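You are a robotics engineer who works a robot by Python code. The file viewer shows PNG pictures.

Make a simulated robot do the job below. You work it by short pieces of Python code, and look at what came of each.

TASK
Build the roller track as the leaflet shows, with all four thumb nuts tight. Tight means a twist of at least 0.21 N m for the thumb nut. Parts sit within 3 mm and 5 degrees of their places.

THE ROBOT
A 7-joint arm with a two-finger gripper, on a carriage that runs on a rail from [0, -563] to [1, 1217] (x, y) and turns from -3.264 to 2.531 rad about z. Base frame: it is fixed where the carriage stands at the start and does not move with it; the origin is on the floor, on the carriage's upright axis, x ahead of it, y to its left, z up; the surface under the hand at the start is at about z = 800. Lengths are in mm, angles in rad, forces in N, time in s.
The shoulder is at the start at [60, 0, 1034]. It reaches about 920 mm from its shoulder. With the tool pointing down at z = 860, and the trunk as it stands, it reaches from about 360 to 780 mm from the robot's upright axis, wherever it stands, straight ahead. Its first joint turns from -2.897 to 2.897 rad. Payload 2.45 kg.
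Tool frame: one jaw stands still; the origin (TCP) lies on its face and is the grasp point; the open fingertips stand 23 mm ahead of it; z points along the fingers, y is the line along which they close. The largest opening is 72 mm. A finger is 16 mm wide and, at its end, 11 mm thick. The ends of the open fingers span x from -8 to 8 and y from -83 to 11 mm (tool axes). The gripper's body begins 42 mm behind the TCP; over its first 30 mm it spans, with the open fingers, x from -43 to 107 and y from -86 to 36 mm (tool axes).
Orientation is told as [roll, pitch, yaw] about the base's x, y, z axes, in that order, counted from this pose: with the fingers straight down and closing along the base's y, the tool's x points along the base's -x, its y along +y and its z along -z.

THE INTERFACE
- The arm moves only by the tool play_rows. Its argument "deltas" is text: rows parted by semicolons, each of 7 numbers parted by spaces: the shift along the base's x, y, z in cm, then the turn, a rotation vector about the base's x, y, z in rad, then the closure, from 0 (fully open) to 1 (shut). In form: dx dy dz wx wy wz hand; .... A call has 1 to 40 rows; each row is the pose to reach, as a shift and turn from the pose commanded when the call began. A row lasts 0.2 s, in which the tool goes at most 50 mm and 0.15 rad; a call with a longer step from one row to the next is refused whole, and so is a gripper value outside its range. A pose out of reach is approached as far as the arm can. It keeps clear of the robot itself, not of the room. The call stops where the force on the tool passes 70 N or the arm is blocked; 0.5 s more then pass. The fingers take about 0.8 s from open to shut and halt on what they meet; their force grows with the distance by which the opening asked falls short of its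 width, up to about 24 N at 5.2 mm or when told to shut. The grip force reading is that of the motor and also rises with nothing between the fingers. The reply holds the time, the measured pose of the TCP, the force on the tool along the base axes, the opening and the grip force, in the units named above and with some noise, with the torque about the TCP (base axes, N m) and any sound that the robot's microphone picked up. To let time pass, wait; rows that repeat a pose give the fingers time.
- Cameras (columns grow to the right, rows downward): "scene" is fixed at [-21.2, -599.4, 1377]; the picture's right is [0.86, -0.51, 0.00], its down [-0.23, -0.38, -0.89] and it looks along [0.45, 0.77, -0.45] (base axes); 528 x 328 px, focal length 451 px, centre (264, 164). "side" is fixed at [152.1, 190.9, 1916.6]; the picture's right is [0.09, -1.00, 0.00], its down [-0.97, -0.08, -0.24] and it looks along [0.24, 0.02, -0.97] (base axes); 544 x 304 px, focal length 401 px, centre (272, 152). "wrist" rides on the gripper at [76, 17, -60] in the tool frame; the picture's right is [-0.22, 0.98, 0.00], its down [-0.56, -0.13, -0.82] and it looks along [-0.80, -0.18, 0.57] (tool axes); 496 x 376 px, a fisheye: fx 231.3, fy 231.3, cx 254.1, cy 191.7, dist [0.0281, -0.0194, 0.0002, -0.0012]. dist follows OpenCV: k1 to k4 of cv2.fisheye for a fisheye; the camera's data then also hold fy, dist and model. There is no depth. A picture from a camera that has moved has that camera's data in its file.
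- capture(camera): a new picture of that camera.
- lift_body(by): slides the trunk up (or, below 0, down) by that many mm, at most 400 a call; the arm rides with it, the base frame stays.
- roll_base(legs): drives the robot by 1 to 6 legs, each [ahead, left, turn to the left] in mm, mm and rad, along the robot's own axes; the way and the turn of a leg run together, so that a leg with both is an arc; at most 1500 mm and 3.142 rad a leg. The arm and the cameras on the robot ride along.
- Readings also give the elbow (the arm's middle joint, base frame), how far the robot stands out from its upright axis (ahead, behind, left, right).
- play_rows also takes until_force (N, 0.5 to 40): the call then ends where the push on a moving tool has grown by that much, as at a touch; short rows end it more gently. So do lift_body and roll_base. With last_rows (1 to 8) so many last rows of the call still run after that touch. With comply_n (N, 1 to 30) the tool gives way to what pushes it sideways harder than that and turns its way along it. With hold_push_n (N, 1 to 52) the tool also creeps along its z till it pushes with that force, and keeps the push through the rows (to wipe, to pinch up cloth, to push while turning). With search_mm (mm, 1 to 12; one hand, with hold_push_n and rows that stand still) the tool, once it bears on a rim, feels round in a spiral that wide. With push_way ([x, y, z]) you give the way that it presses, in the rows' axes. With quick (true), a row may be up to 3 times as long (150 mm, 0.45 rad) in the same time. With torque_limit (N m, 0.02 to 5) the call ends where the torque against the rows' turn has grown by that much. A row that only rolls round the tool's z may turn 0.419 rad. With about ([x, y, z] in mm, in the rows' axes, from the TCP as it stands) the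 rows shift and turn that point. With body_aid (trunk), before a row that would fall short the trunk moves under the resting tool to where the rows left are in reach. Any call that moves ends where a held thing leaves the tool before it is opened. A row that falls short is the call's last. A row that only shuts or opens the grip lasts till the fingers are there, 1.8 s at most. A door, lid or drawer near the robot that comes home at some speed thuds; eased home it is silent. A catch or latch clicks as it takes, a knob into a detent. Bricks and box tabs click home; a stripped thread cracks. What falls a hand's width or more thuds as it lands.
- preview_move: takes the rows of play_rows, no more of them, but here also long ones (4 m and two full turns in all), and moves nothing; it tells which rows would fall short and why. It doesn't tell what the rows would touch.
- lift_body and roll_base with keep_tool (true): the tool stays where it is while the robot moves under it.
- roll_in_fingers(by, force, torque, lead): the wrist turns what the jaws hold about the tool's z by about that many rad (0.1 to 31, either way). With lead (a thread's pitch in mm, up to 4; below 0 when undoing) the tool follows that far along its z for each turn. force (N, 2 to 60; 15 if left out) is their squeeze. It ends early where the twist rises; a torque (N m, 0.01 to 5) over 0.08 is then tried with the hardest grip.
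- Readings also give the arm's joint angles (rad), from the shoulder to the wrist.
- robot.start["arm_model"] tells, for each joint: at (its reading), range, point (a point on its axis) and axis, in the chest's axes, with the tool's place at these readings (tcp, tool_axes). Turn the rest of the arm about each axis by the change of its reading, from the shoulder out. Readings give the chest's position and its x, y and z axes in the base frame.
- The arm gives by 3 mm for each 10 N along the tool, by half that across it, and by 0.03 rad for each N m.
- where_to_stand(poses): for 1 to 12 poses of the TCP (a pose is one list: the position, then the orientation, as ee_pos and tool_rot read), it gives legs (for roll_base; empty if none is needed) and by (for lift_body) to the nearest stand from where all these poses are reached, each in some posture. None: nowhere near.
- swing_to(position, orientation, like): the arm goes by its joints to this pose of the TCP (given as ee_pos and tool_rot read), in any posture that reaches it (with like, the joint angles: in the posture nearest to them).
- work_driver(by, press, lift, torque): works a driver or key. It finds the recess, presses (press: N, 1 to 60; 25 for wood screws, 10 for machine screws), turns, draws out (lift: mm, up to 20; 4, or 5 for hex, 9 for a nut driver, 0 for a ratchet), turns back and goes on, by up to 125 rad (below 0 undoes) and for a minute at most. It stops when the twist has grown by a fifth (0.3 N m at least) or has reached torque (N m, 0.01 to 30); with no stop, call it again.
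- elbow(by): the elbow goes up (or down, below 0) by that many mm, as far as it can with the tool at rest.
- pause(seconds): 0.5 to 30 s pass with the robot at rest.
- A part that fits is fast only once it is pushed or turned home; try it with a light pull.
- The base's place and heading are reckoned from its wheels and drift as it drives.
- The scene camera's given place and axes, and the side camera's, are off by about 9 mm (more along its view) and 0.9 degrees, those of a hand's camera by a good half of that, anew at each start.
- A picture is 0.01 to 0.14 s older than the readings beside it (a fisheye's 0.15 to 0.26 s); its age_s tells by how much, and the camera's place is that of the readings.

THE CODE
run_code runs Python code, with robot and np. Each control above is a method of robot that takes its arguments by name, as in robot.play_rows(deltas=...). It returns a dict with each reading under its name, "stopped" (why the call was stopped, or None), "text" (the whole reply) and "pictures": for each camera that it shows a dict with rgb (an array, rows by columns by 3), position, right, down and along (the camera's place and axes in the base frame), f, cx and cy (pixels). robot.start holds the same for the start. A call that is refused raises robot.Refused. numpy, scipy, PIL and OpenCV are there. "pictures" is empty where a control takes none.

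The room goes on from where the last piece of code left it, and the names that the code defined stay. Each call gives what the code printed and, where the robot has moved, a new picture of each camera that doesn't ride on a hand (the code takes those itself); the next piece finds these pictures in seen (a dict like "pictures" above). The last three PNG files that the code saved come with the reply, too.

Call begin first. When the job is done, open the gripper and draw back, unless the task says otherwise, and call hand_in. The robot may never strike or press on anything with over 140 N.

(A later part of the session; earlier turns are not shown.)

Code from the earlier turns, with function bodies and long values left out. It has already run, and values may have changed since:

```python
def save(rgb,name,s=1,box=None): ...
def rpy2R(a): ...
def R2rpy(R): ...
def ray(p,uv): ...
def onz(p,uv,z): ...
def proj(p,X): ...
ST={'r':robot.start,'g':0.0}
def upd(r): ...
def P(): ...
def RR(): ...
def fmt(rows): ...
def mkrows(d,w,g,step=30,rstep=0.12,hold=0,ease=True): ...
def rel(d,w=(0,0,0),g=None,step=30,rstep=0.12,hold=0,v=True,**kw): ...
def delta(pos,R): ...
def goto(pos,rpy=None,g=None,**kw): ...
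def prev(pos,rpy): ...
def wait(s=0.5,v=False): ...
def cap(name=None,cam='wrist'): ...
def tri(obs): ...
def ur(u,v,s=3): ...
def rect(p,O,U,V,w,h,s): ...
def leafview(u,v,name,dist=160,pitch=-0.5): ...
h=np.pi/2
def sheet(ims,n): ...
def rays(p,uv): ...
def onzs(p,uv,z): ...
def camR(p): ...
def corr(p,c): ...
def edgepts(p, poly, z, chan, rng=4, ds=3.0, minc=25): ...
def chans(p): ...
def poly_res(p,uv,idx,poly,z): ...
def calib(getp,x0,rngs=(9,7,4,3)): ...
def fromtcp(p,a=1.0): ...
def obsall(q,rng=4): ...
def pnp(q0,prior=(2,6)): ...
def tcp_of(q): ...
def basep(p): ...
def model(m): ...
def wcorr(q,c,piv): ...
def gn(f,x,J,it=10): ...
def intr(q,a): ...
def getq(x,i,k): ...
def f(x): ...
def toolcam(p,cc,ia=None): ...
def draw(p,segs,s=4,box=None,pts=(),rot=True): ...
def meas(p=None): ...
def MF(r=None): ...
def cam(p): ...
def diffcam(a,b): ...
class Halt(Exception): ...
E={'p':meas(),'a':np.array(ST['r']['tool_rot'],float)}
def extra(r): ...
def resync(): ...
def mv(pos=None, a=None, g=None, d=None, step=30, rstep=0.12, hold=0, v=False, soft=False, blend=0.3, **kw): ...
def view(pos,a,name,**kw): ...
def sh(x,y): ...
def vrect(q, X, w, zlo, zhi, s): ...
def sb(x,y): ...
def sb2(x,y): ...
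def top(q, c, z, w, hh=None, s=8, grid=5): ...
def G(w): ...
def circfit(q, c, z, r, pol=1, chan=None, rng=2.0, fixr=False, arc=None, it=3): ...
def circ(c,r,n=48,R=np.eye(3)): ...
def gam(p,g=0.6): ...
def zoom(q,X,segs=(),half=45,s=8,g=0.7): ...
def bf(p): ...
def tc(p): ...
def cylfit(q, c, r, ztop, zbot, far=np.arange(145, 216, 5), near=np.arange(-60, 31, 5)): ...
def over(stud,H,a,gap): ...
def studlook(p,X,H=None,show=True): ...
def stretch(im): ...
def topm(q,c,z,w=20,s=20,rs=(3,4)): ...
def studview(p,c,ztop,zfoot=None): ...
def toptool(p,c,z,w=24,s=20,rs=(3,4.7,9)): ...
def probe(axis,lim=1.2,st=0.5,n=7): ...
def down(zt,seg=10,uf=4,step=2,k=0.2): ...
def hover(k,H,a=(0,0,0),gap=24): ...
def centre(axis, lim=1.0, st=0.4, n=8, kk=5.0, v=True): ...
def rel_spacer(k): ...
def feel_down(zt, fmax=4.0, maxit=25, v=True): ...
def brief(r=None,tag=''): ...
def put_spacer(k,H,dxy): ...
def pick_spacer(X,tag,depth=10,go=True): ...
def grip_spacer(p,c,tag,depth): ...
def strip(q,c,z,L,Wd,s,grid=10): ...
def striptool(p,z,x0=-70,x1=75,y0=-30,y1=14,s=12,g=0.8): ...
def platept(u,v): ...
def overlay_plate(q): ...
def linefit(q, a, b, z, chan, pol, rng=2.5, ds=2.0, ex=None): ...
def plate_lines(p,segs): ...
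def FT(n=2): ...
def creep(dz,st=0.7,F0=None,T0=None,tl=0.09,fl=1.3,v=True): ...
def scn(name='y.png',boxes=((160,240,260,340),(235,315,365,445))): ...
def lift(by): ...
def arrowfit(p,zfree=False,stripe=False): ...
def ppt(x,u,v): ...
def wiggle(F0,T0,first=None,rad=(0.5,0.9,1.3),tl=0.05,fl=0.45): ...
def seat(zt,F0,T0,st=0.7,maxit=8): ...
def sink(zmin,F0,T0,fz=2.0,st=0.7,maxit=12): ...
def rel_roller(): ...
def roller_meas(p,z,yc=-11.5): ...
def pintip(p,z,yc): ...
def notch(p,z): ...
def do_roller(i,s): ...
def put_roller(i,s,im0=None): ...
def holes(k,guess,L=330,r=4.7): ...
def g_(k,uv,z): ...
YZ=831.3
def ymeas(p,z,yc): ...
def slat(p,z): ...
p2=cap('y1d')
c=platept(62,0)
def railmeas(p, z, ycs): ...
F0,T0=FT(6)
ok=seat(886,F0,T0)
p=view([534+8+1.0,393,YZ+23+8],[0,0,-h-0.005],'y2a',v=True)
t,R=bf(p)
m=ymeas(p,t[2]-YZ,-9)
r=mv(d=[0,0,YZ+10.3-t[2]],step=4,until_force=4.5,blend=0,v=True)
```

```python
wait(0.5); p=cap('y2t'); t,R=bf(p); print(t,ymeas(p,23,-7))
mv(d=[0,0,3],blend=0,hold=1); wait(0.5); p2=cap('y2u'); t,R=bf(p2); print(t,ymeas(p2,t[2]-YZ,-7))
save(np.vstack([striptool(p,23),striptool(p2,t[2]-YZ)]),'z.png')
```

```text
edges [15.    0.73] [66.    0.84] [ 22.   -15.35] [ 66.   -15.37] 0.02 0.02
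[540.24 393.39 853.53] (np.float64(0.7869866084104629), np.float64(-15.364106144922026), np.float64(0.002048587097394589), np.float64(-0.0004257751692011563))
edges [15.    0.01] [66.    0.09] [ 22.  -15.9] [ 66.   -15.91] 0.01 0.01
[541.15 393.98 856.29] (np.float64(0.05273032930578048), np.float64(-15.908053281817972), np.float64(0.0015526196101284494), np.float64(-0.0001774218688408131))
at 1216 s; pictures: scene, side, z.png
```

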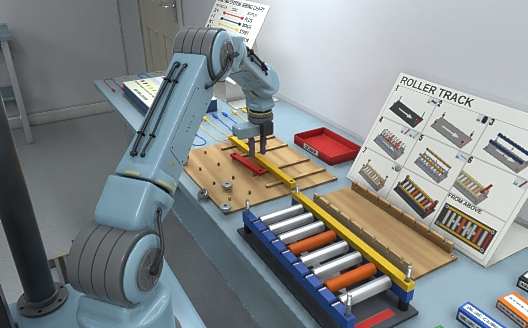

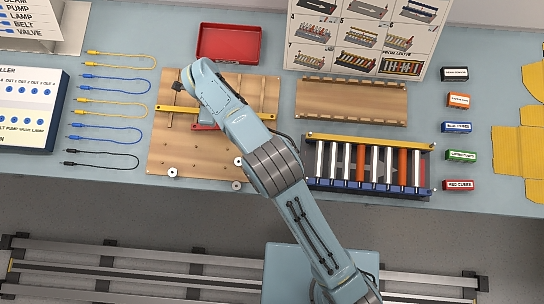

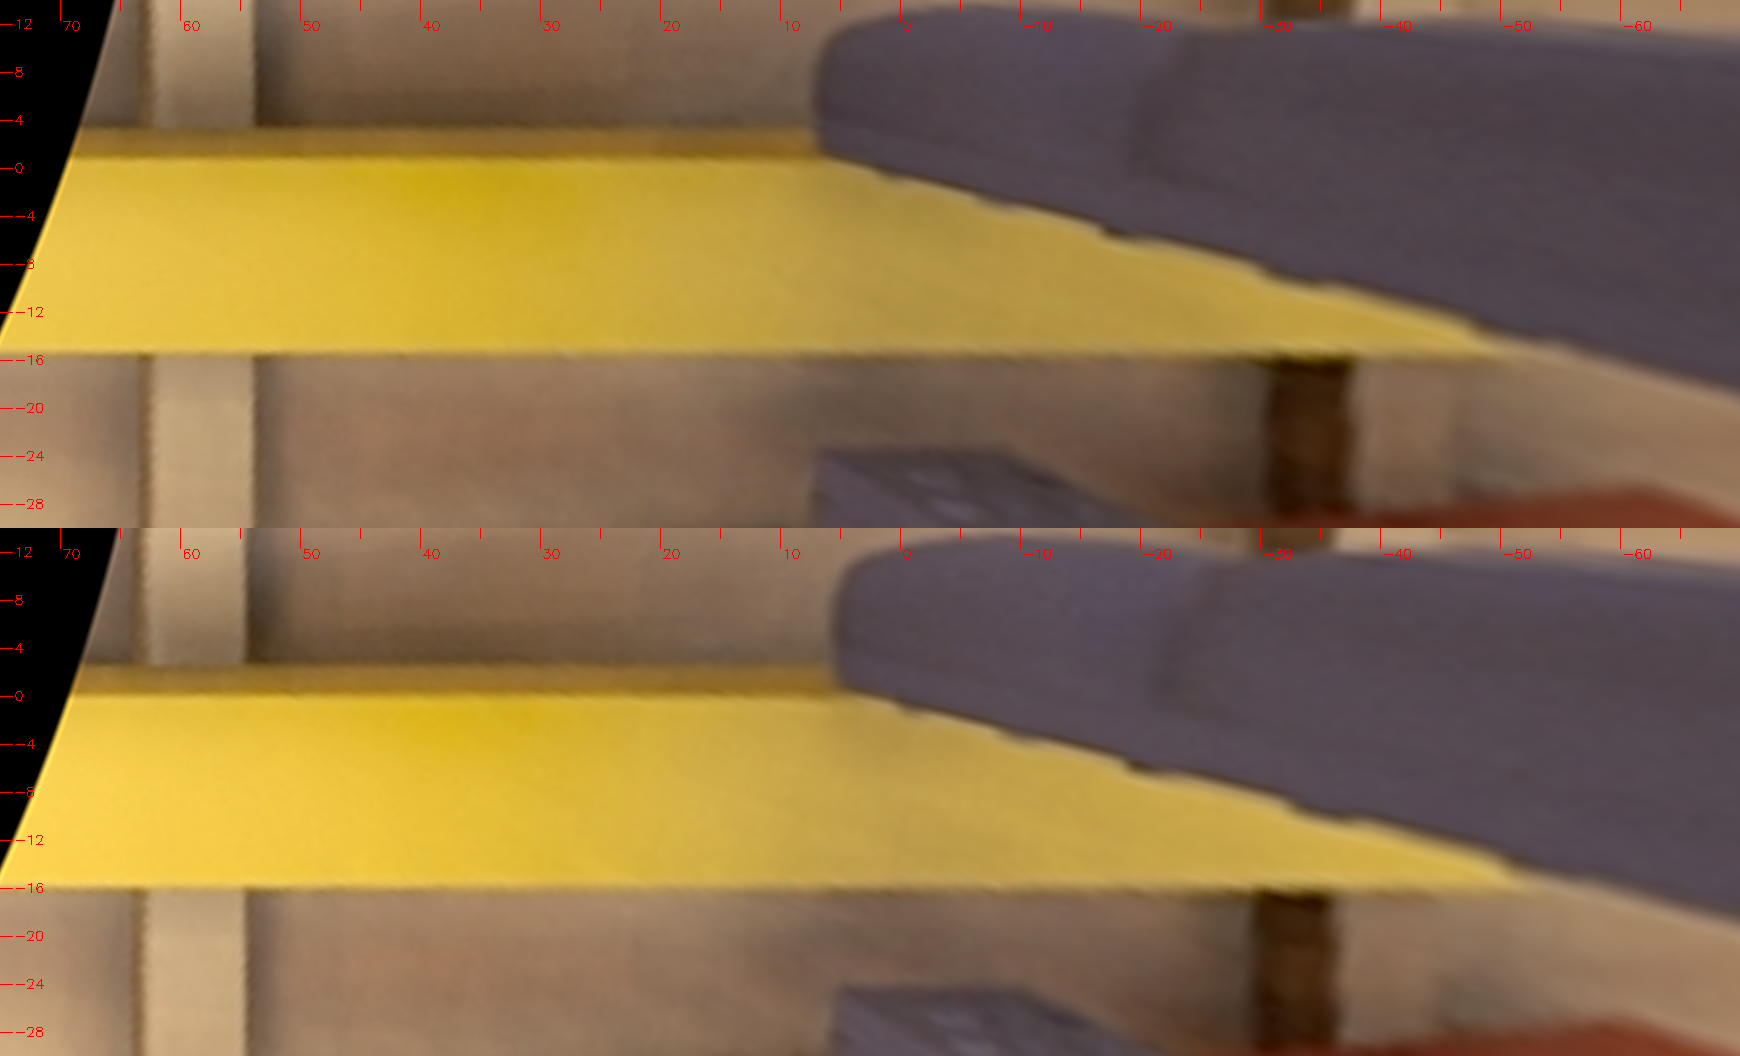

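```python
mv(d=[1.6,0,0],hold=1,blend=0)
r=mv(d=[0,0,YZ+10.3-t[2]],step=3,until_force=4.5,blend=0,v=True); assert not r['stopped']
mv(g=1,hold=5,blend=0,v=True); wait(0.5); p=cap('y2c'); print(bf(p)[0]); m=ymeas(p,10,-6.9); print(m)
zt=80.3*(19.84+14.9)/(19.84-m[1])-70.3; print('top z',zt); sl=slat(p,zt+14); print(sl); YX=np.mean(sl)-56.9+0.3; print('centre',YX)
mv(d=[0,0,6],step=2,blend=0,hold=3,v=True); mv(d=[0,0,34],step=6,blend=0,hold=3,v=True); p2=cap('y2d'); print(ymeas(p2,10,-6.9))
save(np.vstack([striptool(p,zt),striptool(p,zt+14)]),'y.png')
mv(pos=[None,None,965],step=20); mv([430,200,965],step=25)
c=platept(-62,0)
mv([c[0]+6.9+0.5,c[1]-YX+0.8,950],[0.002,0,-h-0.016],step=25)
p=view([c[0]+6.9+0.5,c[1]-YX+0.8,930],[0.002,0,-h-0.016],'y2h',step=6,v=True); t,R=bf(p); print(t,R2rpy(R)*1000)
for xx in (-165,165): print(t+R@np.array([YX+xx,-6.9+xx*0.001,zt+14]),platept(-62,xx))
railmeas(p,t[2]-858,[(-6,-5,0),(118,112,124)])
save(striptool(p,t[2]-858,-100,75,-30,135,s=8),'z.png')
```

```text
t 1218.3 pos [541.6, 393.4, 841.1] est [541.8 393.4 841.8] rot [0.002, -0.004, -1.573] F [-0.1, -0.4, 0.0] T [-0.01, 0.01, 0.01] w 21.9 gf 0.0 
 t 1220.1 pos [541.5, 393.5, 840.9] est [541.8 393.4 841.8] rot [0.002, -0.004, -1.573] F [-0.05, 0.21, 0.24] T [-0.14, -0.03, -0.02] w 15.2 gf 23.9 
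[541.74 393.03 841.28]
edges [15.    1.16] [66.    1.26] [ 22.   -14.72] [ 66.  -14.7] 0.02 0.01
(np.float64(1.2085295429492349), np.float64(-14.712116066442523), np.float64(0.0018912174783933813), np.float64(0.0004382690046621525))
top z 10.436647059058657
(np.float64(51.518243696866776), np.float64(61.07913436447318))
centre -0.30131096933002227
 t 1221.9 pos [543.6, 393.7, 849.2] est [541.8 393.4 847.8] rot [0.002, -0.004, -1.573] F [-0.11, 0.14, -1.28] T [-0.02, 0.01, 0.0] w 15.2 gf 23.5 
 t 1224.0 pos [542.7, 393.4, 882.2] est [541.8 393.4 881.8] rot [0.002, -0.004, -1.573] F [-0.07, -0.01, -0.96] T [0.04, 0.0, -0.02] w 15.2 gf 23.9 
edges [15.    3.89] [66.    4.03] [ 22.   -14.79] [ 66.   -14.67] 0.03 0.01
(np.float64(3.958584603923158), np.float64(-14.732020398206572), np.float64(0.002820016825797606), np.float64(0.0026692173237583463))
 t 1232.1 pos [356.5, -42.3, 927.4] est [355.9 -43.5 929.2] rot [0.003, 0.0, -1.589] F [0.4, -0.3, -1.3] T [0.0, 0.0, 0.0] w 15.2 gf 24.3 
[354.91 -43.38 928.52] [    3.18    -0.09 -1587.2 ]
[ 345.21 -208.54  904.08] [ 345.54 -210.06]
[350.96 121.41 904.05] [351.02 119.89]
  teeth at y -6 [ 50.13  12.41  25.28 -12.4 ] centre -0.15
  teeth at y 118 [ 49.05  13.63  26.83 -13.42] centre 0.02
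at 1233 s; pictures: scene, side, y.png, z.png
```

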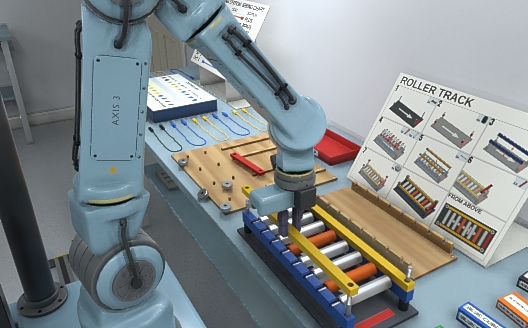

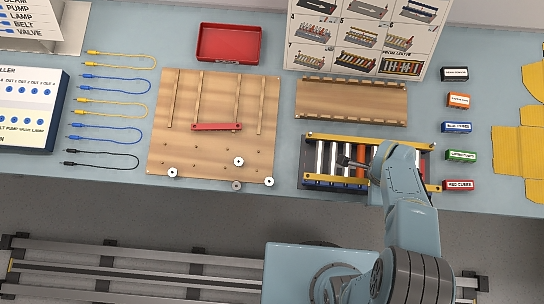

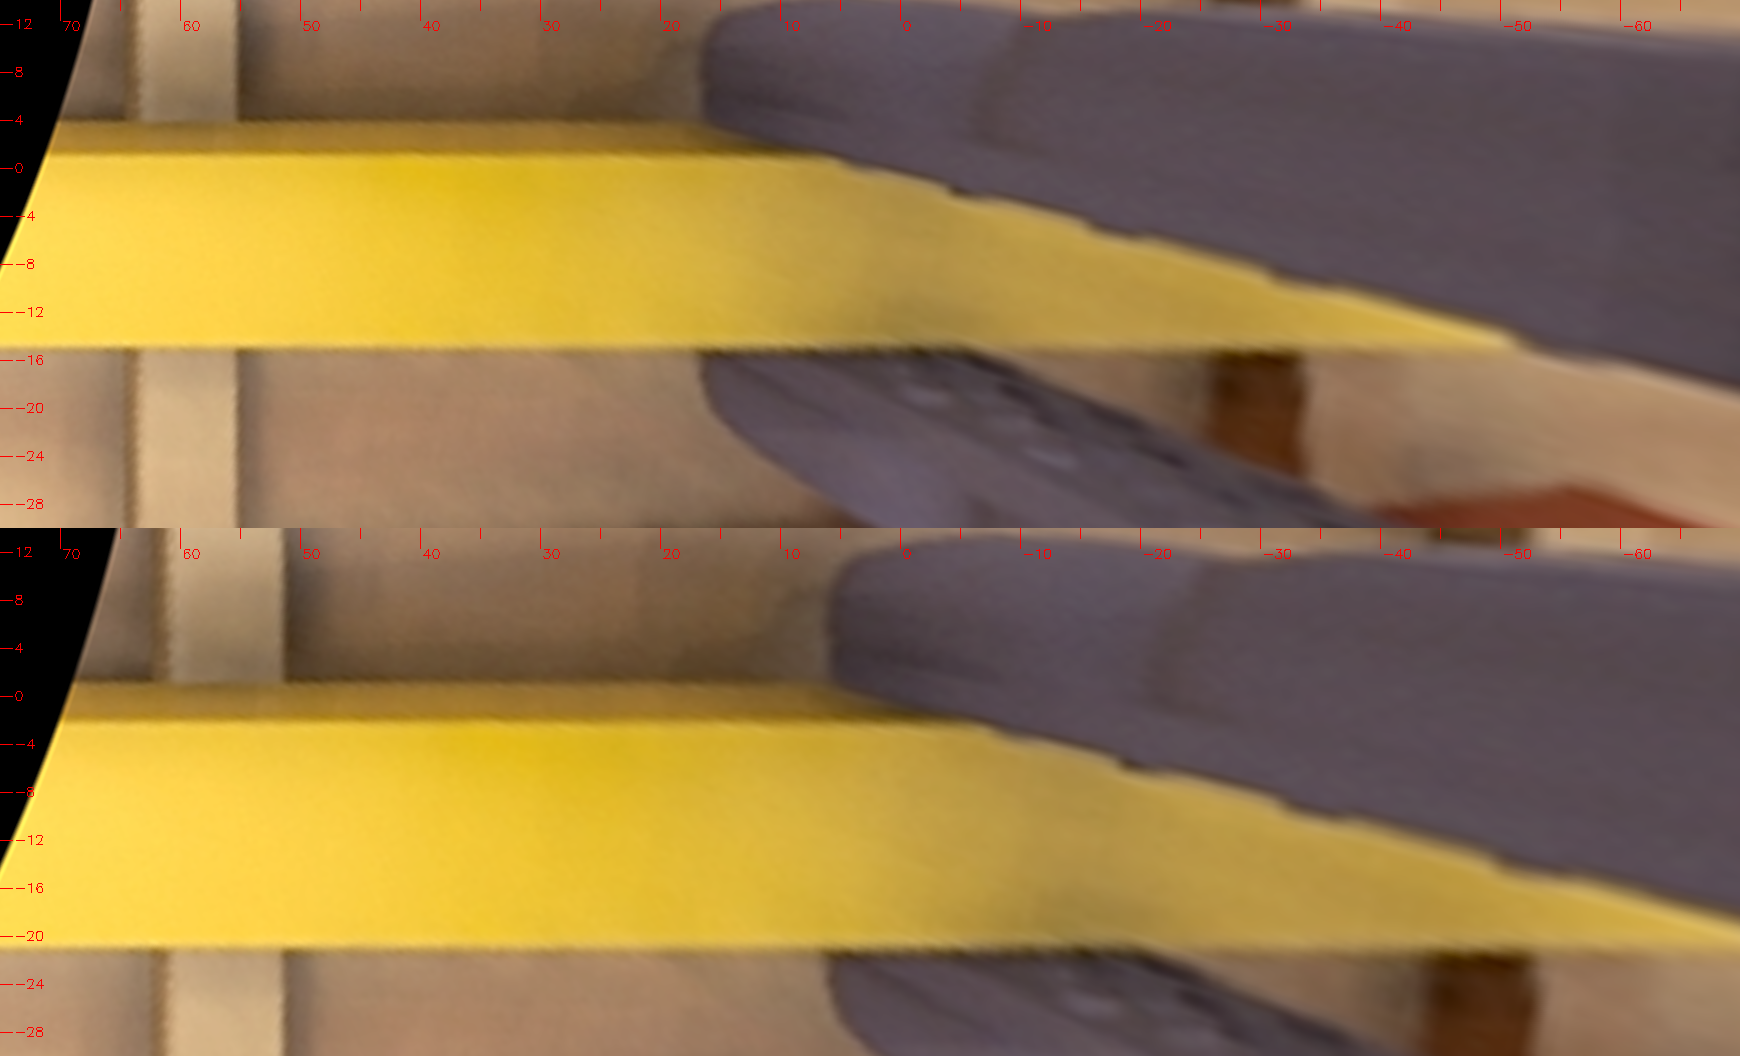

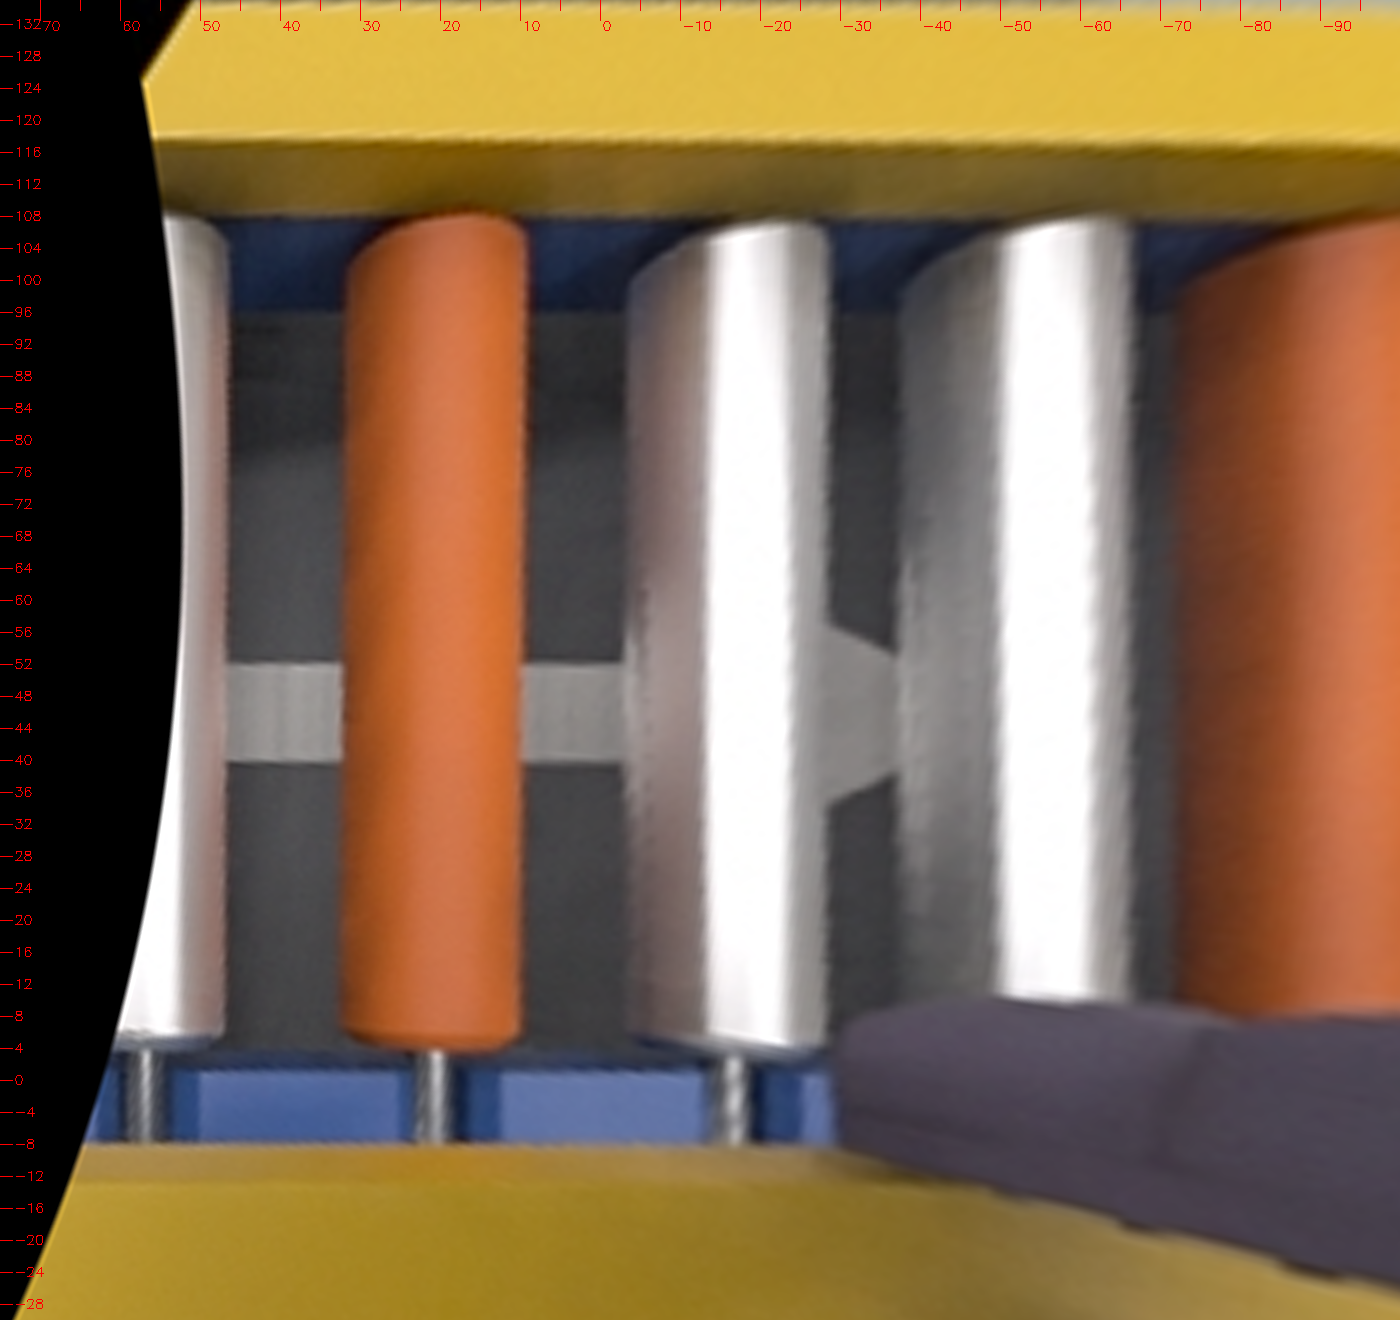

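```python
mv(d=[0,-0.5,0],blend=0,hold=1); F0,T0=FT(6); print(F0,T0,P())
res=creep(-22,F0=F0,T0=T0,tl=0.07); print(res,E['p'],P()); scn(boxes=((165,245,215,295),(245,325,310,390)))
```

```text
[ 0.01  0.03 -0.72] [ 0.01 -0.02 -0.  ] [356.4 -42.4 927.7]
   z 926.4 [0.02 0.12 0.11] [-0.01  0.01 -0.01]
   z 918.7 [ 0.14 -0.15  0.  ] [-0.02  0.    0.03]
   z 915.2 [ 0.18 -0.33 -0.03] [-0.04  0.01  0.06]
(True, array([ 0.09, -0.14, -0.33]), array([-0.01, -0.01,  0.  ])) [355.92 -43.98 907.52] [354.7 -43.6 908.5]
at 1269 s; pictures: scene, side, y.png
```

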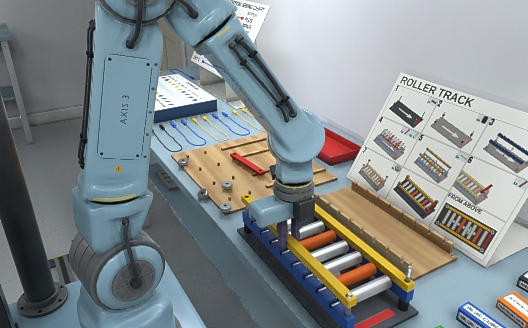

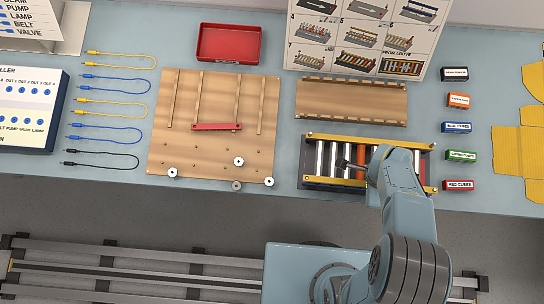

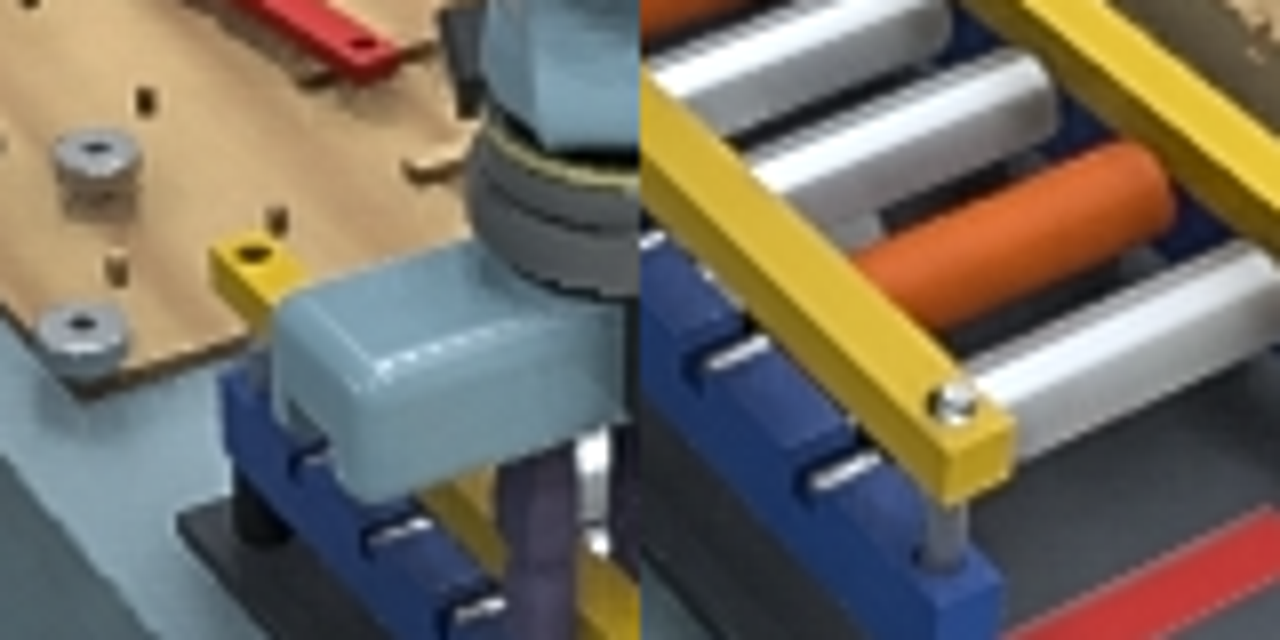

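```python
ok=seat(886.5,F0,T0); print(ok,E['p'],P(),ST['r']['tool_rot'])
if ok:
    res=creep(-7,st=0.5,F0=F0,T0=T0,fl=2.0,tl=0.2); print(res,E['p'],P())
scn(boxes=((175,255,215,295),(248,328,310,390)))
```

```text
z 906.8 [ 1.85  0.06 -0.04] [-0.03 -0.02  0.06]
   z 892.1 [-0.05 -0.06  0.26] [-0.01  0.01  0.  ]
True [356.39 -43.97 886.52] [357.4 -43.8 888.5] [0.004, 0.0, -1.588]
   z 881.5 [-0.38 -0.16  3.18] [0.04 0.06 0.02]
(False, array([-0.38, -0.16,  3.18]), array([0.04, 0.06, 0.02])) [356.39 -43.97 881.52] [356.9 -43.2 880.4]
at 1310 s; pictures: scene, side, y.png
```

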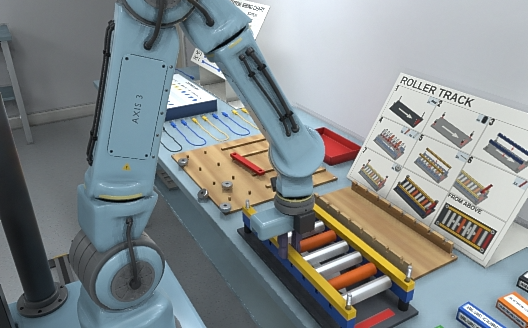

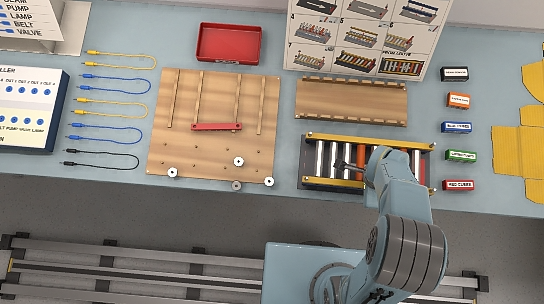

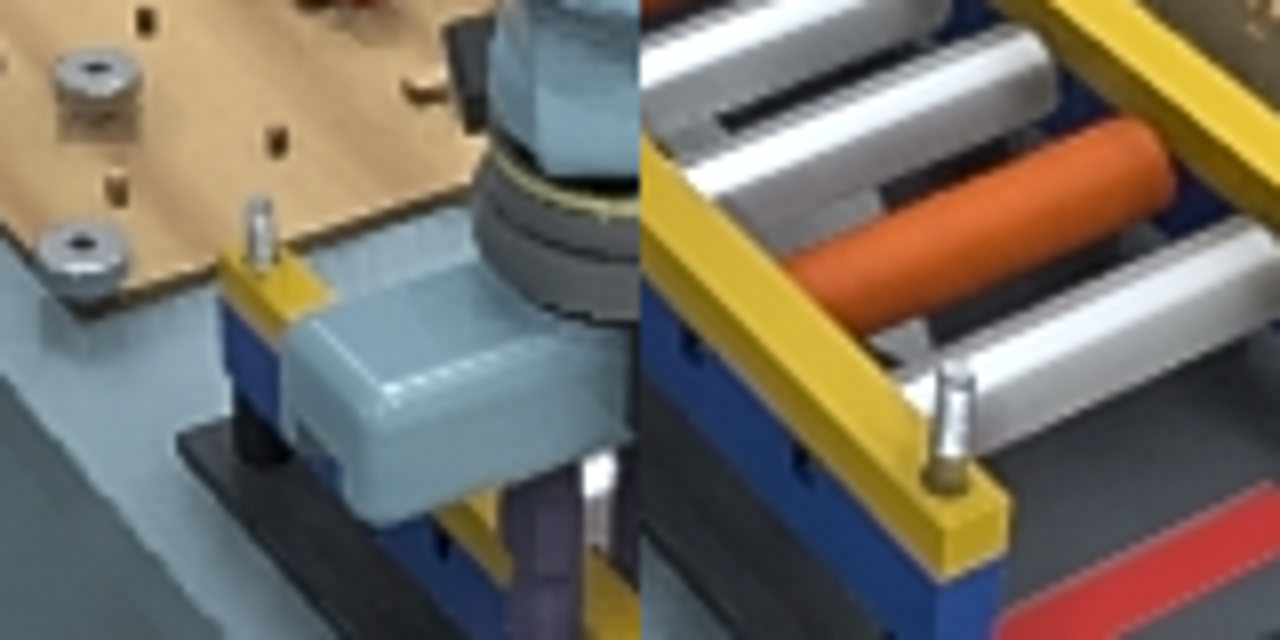

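```python
mv(d=[0,0,0.8],blend=0); mv(g=G(22),hold=3,blend=0,v=True); mv(d=[2.5,0,0],hold=1,blend=0,v=True); mv(d=[0,0,20],step=6); mv(pos=[None,None,960])
RDZ=827.4; aR=[0,0,-h+0.094]; Rr=rpy2R(aR); cR=np.array([491.8,384.4,RDZ])
mv([470,250,950],aR,g=G(27)); t0=cR-Rr@np.array([0,-10.5,31]); mv([t0[0],t0[1],915])
p=view(t0,aR,'rda',v=True); t,R=bf(p); print(t)
save(np.vstack([striptool(p,t[2]-RDZ,-75,75,-32,14)]),'z.png'); save(np.rot90(p['rgb'],2),'y.png',2)
print(circfit(tc(p),[62,-10],t[2]-RDZ,5,chan=p['rgb'][...,0].astype(float),rng=3))
```

```text
t 1311.6 pos [356.8, -43.2, 880.5] est [356.4 -44.  882.3] rot [0.004, 0.0, -1.588] F [0.09, 0.21, 0.01] T [0.0, 0.03, 0.0] w 21.5 gf 0.0 
 t 1312.1 pos [358.2, -43.7, 881.3] est [358.9 -44.  882.3] rot [0.002, 0.0, -1.59] F [-0.1, 0.5, -0.2] T [-0.01, 0.0, -0.03] w 21.5 gf 0.0 
 t 1319.7 pos [502.1, 385.2, 857.1] est [502.2 385.3 858. ] rot [-0.003, 0.002, -1.472] F [-0.8, 0.4, 0.0] T [-0.03, -0.01, 0.01] w 27.0 gf 0.1 
[501.78 385.61 858.25]
(array([62.52, -9.96, 30.85]), np.float64(4.938980121069602), 0.021453407066479357)
at 1320 s; pictures: scene, side, z.png, y.png
```

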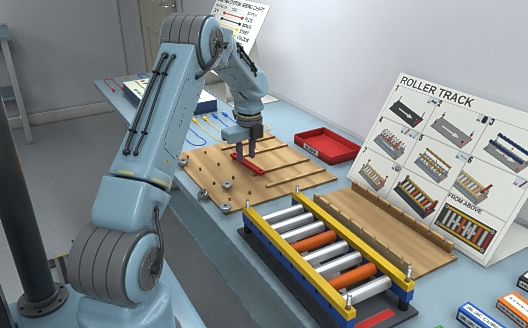

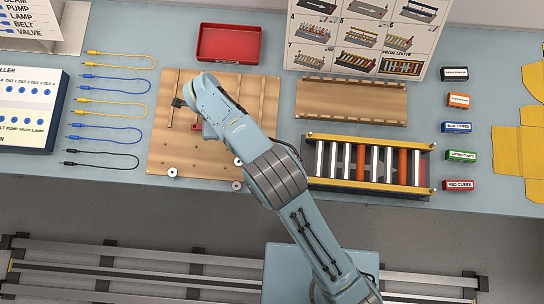

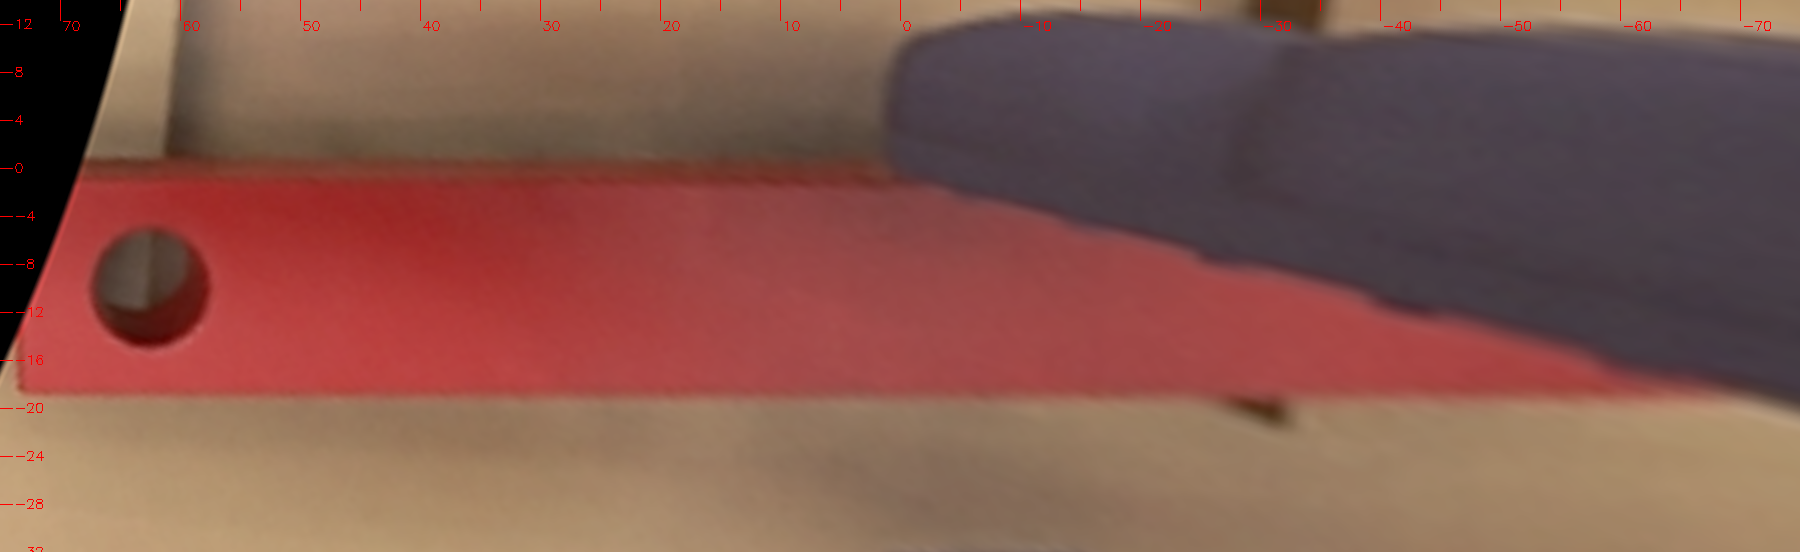

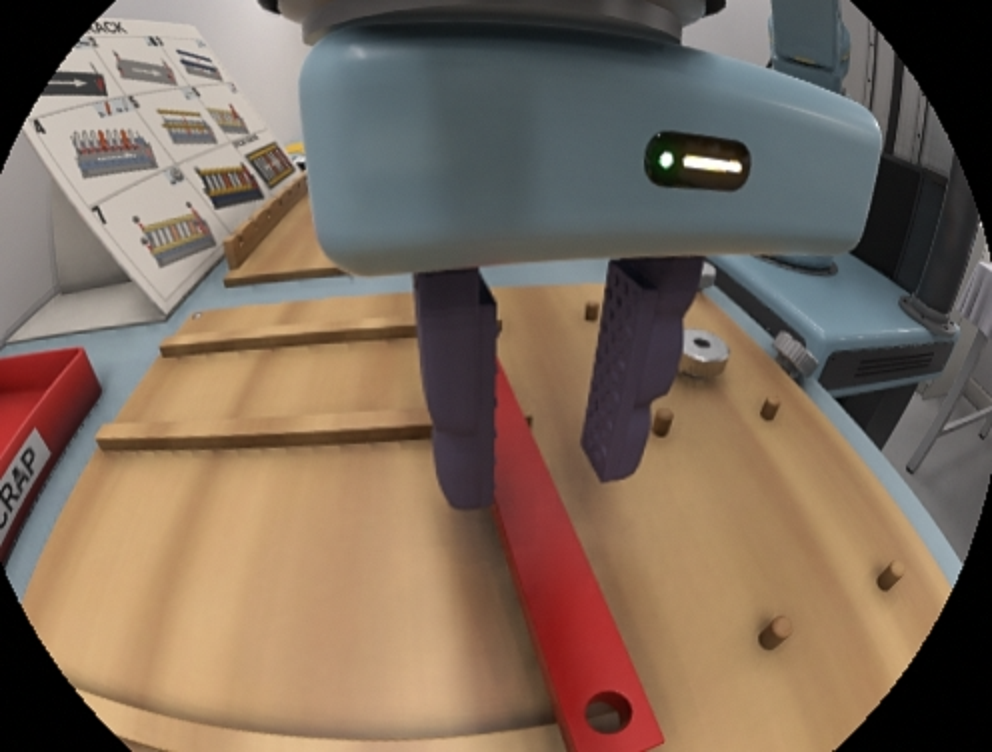

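```python
r=mv(d=[0,0,RDZ+12-t[2]],step=4,until_force=4.5,blend=0,v=True); assert not r['stopped']
mv(g=1,hold=5,blend=0,v=True); wait(0.5); zt=bf(cap())[0][2]-RDZ
mv(d=[0,0,6],step=2,blend=0); mv(d=[0,0,34],step=8,hold=3,v=True); p2=cap('rdd'); 
hc,r_,e=circfit(tc(p2),[62,-8],zt,5,chan=p2['rgb'][...,0].astype(float),rng=2); print(zt,hc,r_,e)
print(linefit(tc(p2),(12,-17),(66,-17),zt,p2['rgb'][...,0].astype(float)-p2['rgb'][...,1],1,rng=2,ds=1))
mv(pos=[None,None,960],step=20); mv([450,100,965],[0,0,-0.4],step=25)
c=platept(0,-165); aP=[0,0,-0.018]
t0=np.r_[c,899.5+6]-rpy2R(aP)@np.array([hc[0]-62,hc[1],zt+10])
mv([t0[0],t0[1],960],aP,step=25); p=view(t0+[0,0,8],aP,'rdh',step=8,v=True); t,R=bf(p); print(t)
save(np.vstack([striptool(p,zt,-75,75,-32,14),striptool(p,t[2]-899.5,-75,75,-32,14),striptool(p,t[2]-872.5,-75,75,-32,14)]),'z.png'); save(np.rot90(p['rgb'],2),'y.png',2)
```

```text
t 1321.5 pos [503.3, 385.0, 840.0] est [502.2 385.3 839.2] rot [-0.003, 0.002, -1.472] F [-0.6, -0.4, -0.2] T [0.01, -0.01, 0.04] w 27.0 gf 0.0 
 t 1323.3 pos [503.2, 384.9, 840.1] est [502.2 385.3 839.2] rot [-0.003, 0.002, -1.472] F [-0.24, -0.03, 0.12] T [-0.01, 0.01, 0.01] w 16.9 gf 24.2 
 t 1326.6 pos [502.8, 385.9, 880.7] est [502.4 385.5 879.6] rot [-0.003, 0.002, -1.472] F [-0.05, 0.04, -0.22] T [-0.02, 0.01, 0.02] w 16.9 gf 23.7 
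12.700194467034976 [63.05 -7.28 12.7 ] 5.110806398597013 0.0580302041232148
(array([ 12.  , -16.59]), array([ 66.  , -16.36]), array([0.52, 0.  ]), 54, 0.01415833233058672)
 t 1335.6 pos [409.6, -204.1, 937.4] est [ 409.  -203.9  936.6] rot [0.001, -0.002, -0.017] F [-0.1, 0.5, -0.1] T [0.0, 0.0, 0.0] w 16.9 gf 23.6 
[ 409.24 -203.75  936.78]
at 1336 s; pictures: scene, side, z.png, y.png
```

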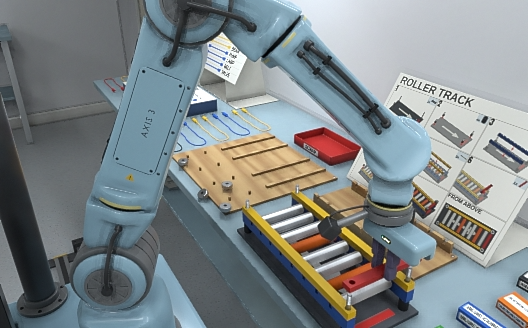

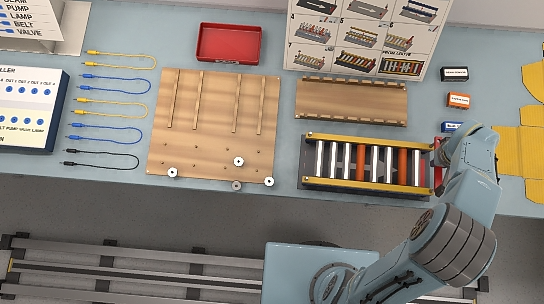

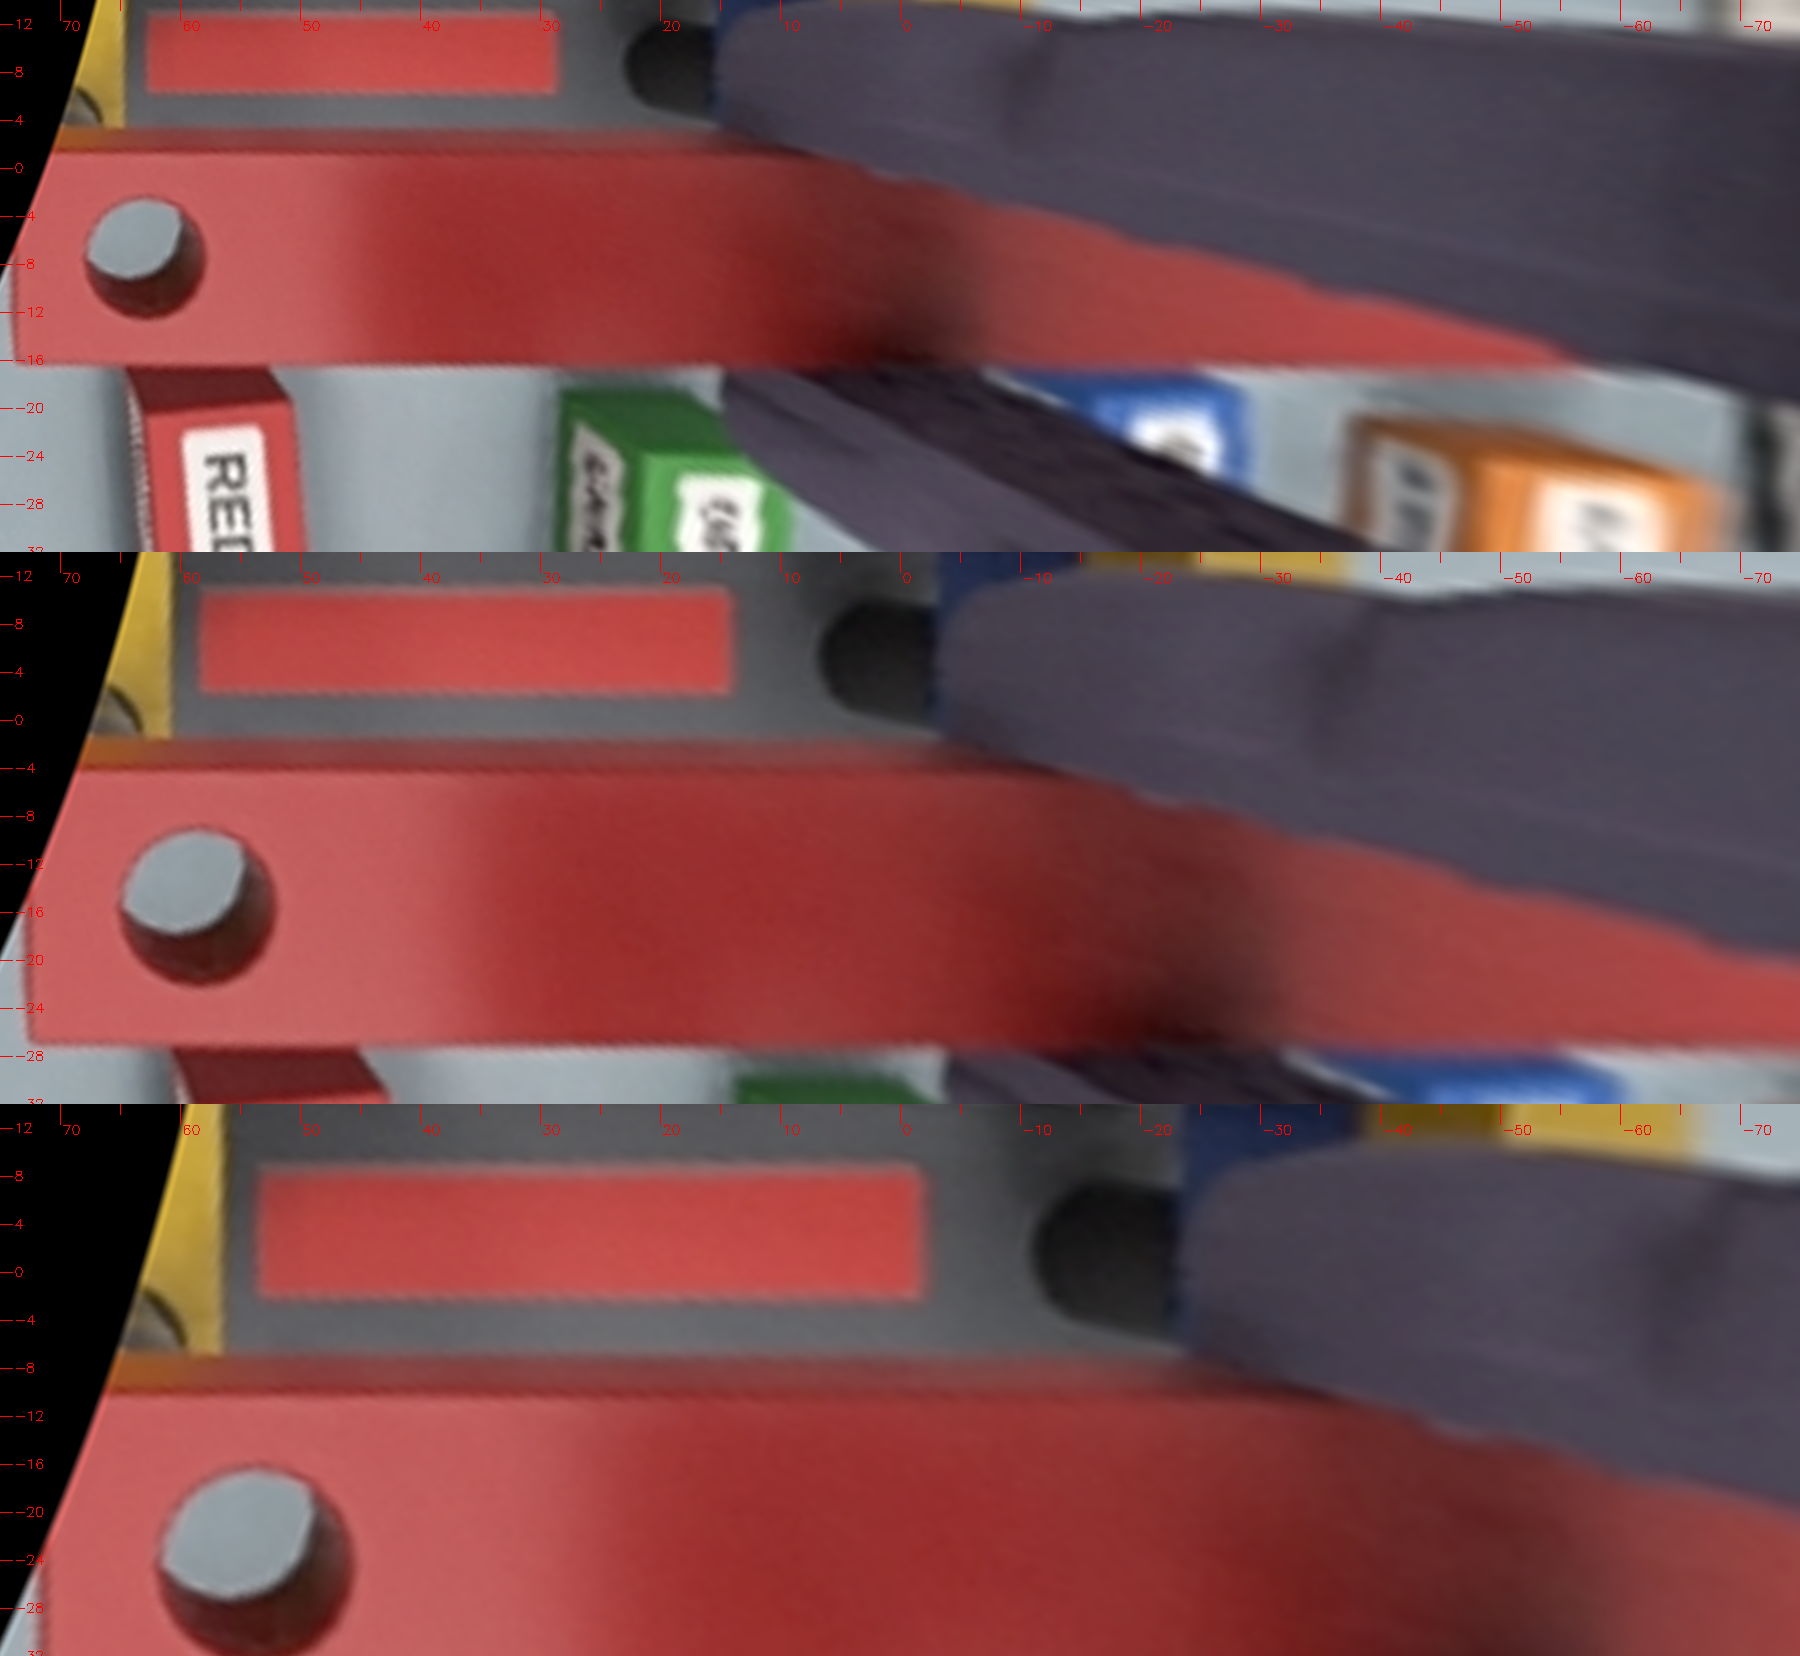

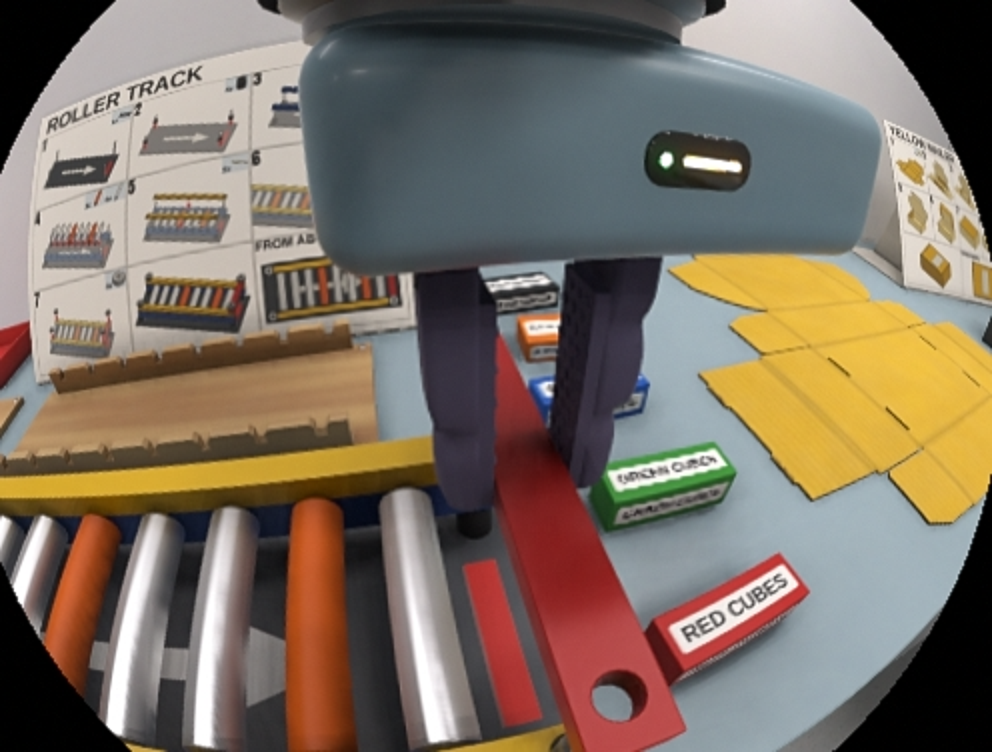

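```python
mv(d=[-1.3,1.5,-11],step=4,blend=0,hold=2,v=True); wait(0.5); p=cap('rdi'); t,R=bf(p); print(t)
zt=13.3
save(np.hstack([toptool(p,[62.9,-7.6],zt,rs=(5,)),toptool(p,[62.9,-7.6],t[2]-899.5,rs=(3,)),toptool(p,[62.9,-7.6],t[2]-872.5,rs=(4.7,8))]),'z.png')
save(striptool(p,t[2]-872.5,-75,75,-32,44,s=10),'y.png')
```

```text
t 1337.2 pos [407.5, -201.2, 923.4] est [ 407.7 -202.4  925.6] rot [0.001, 0.0, -0.017] F [-0.02, -0.3, -0.51] T [0.04, 0.01, -0.02] w 16.9 gf 23.8 
[ 407.33 -202.18  923.67]
at 1338 s; pictures: scene, side, z.png, y.png
```

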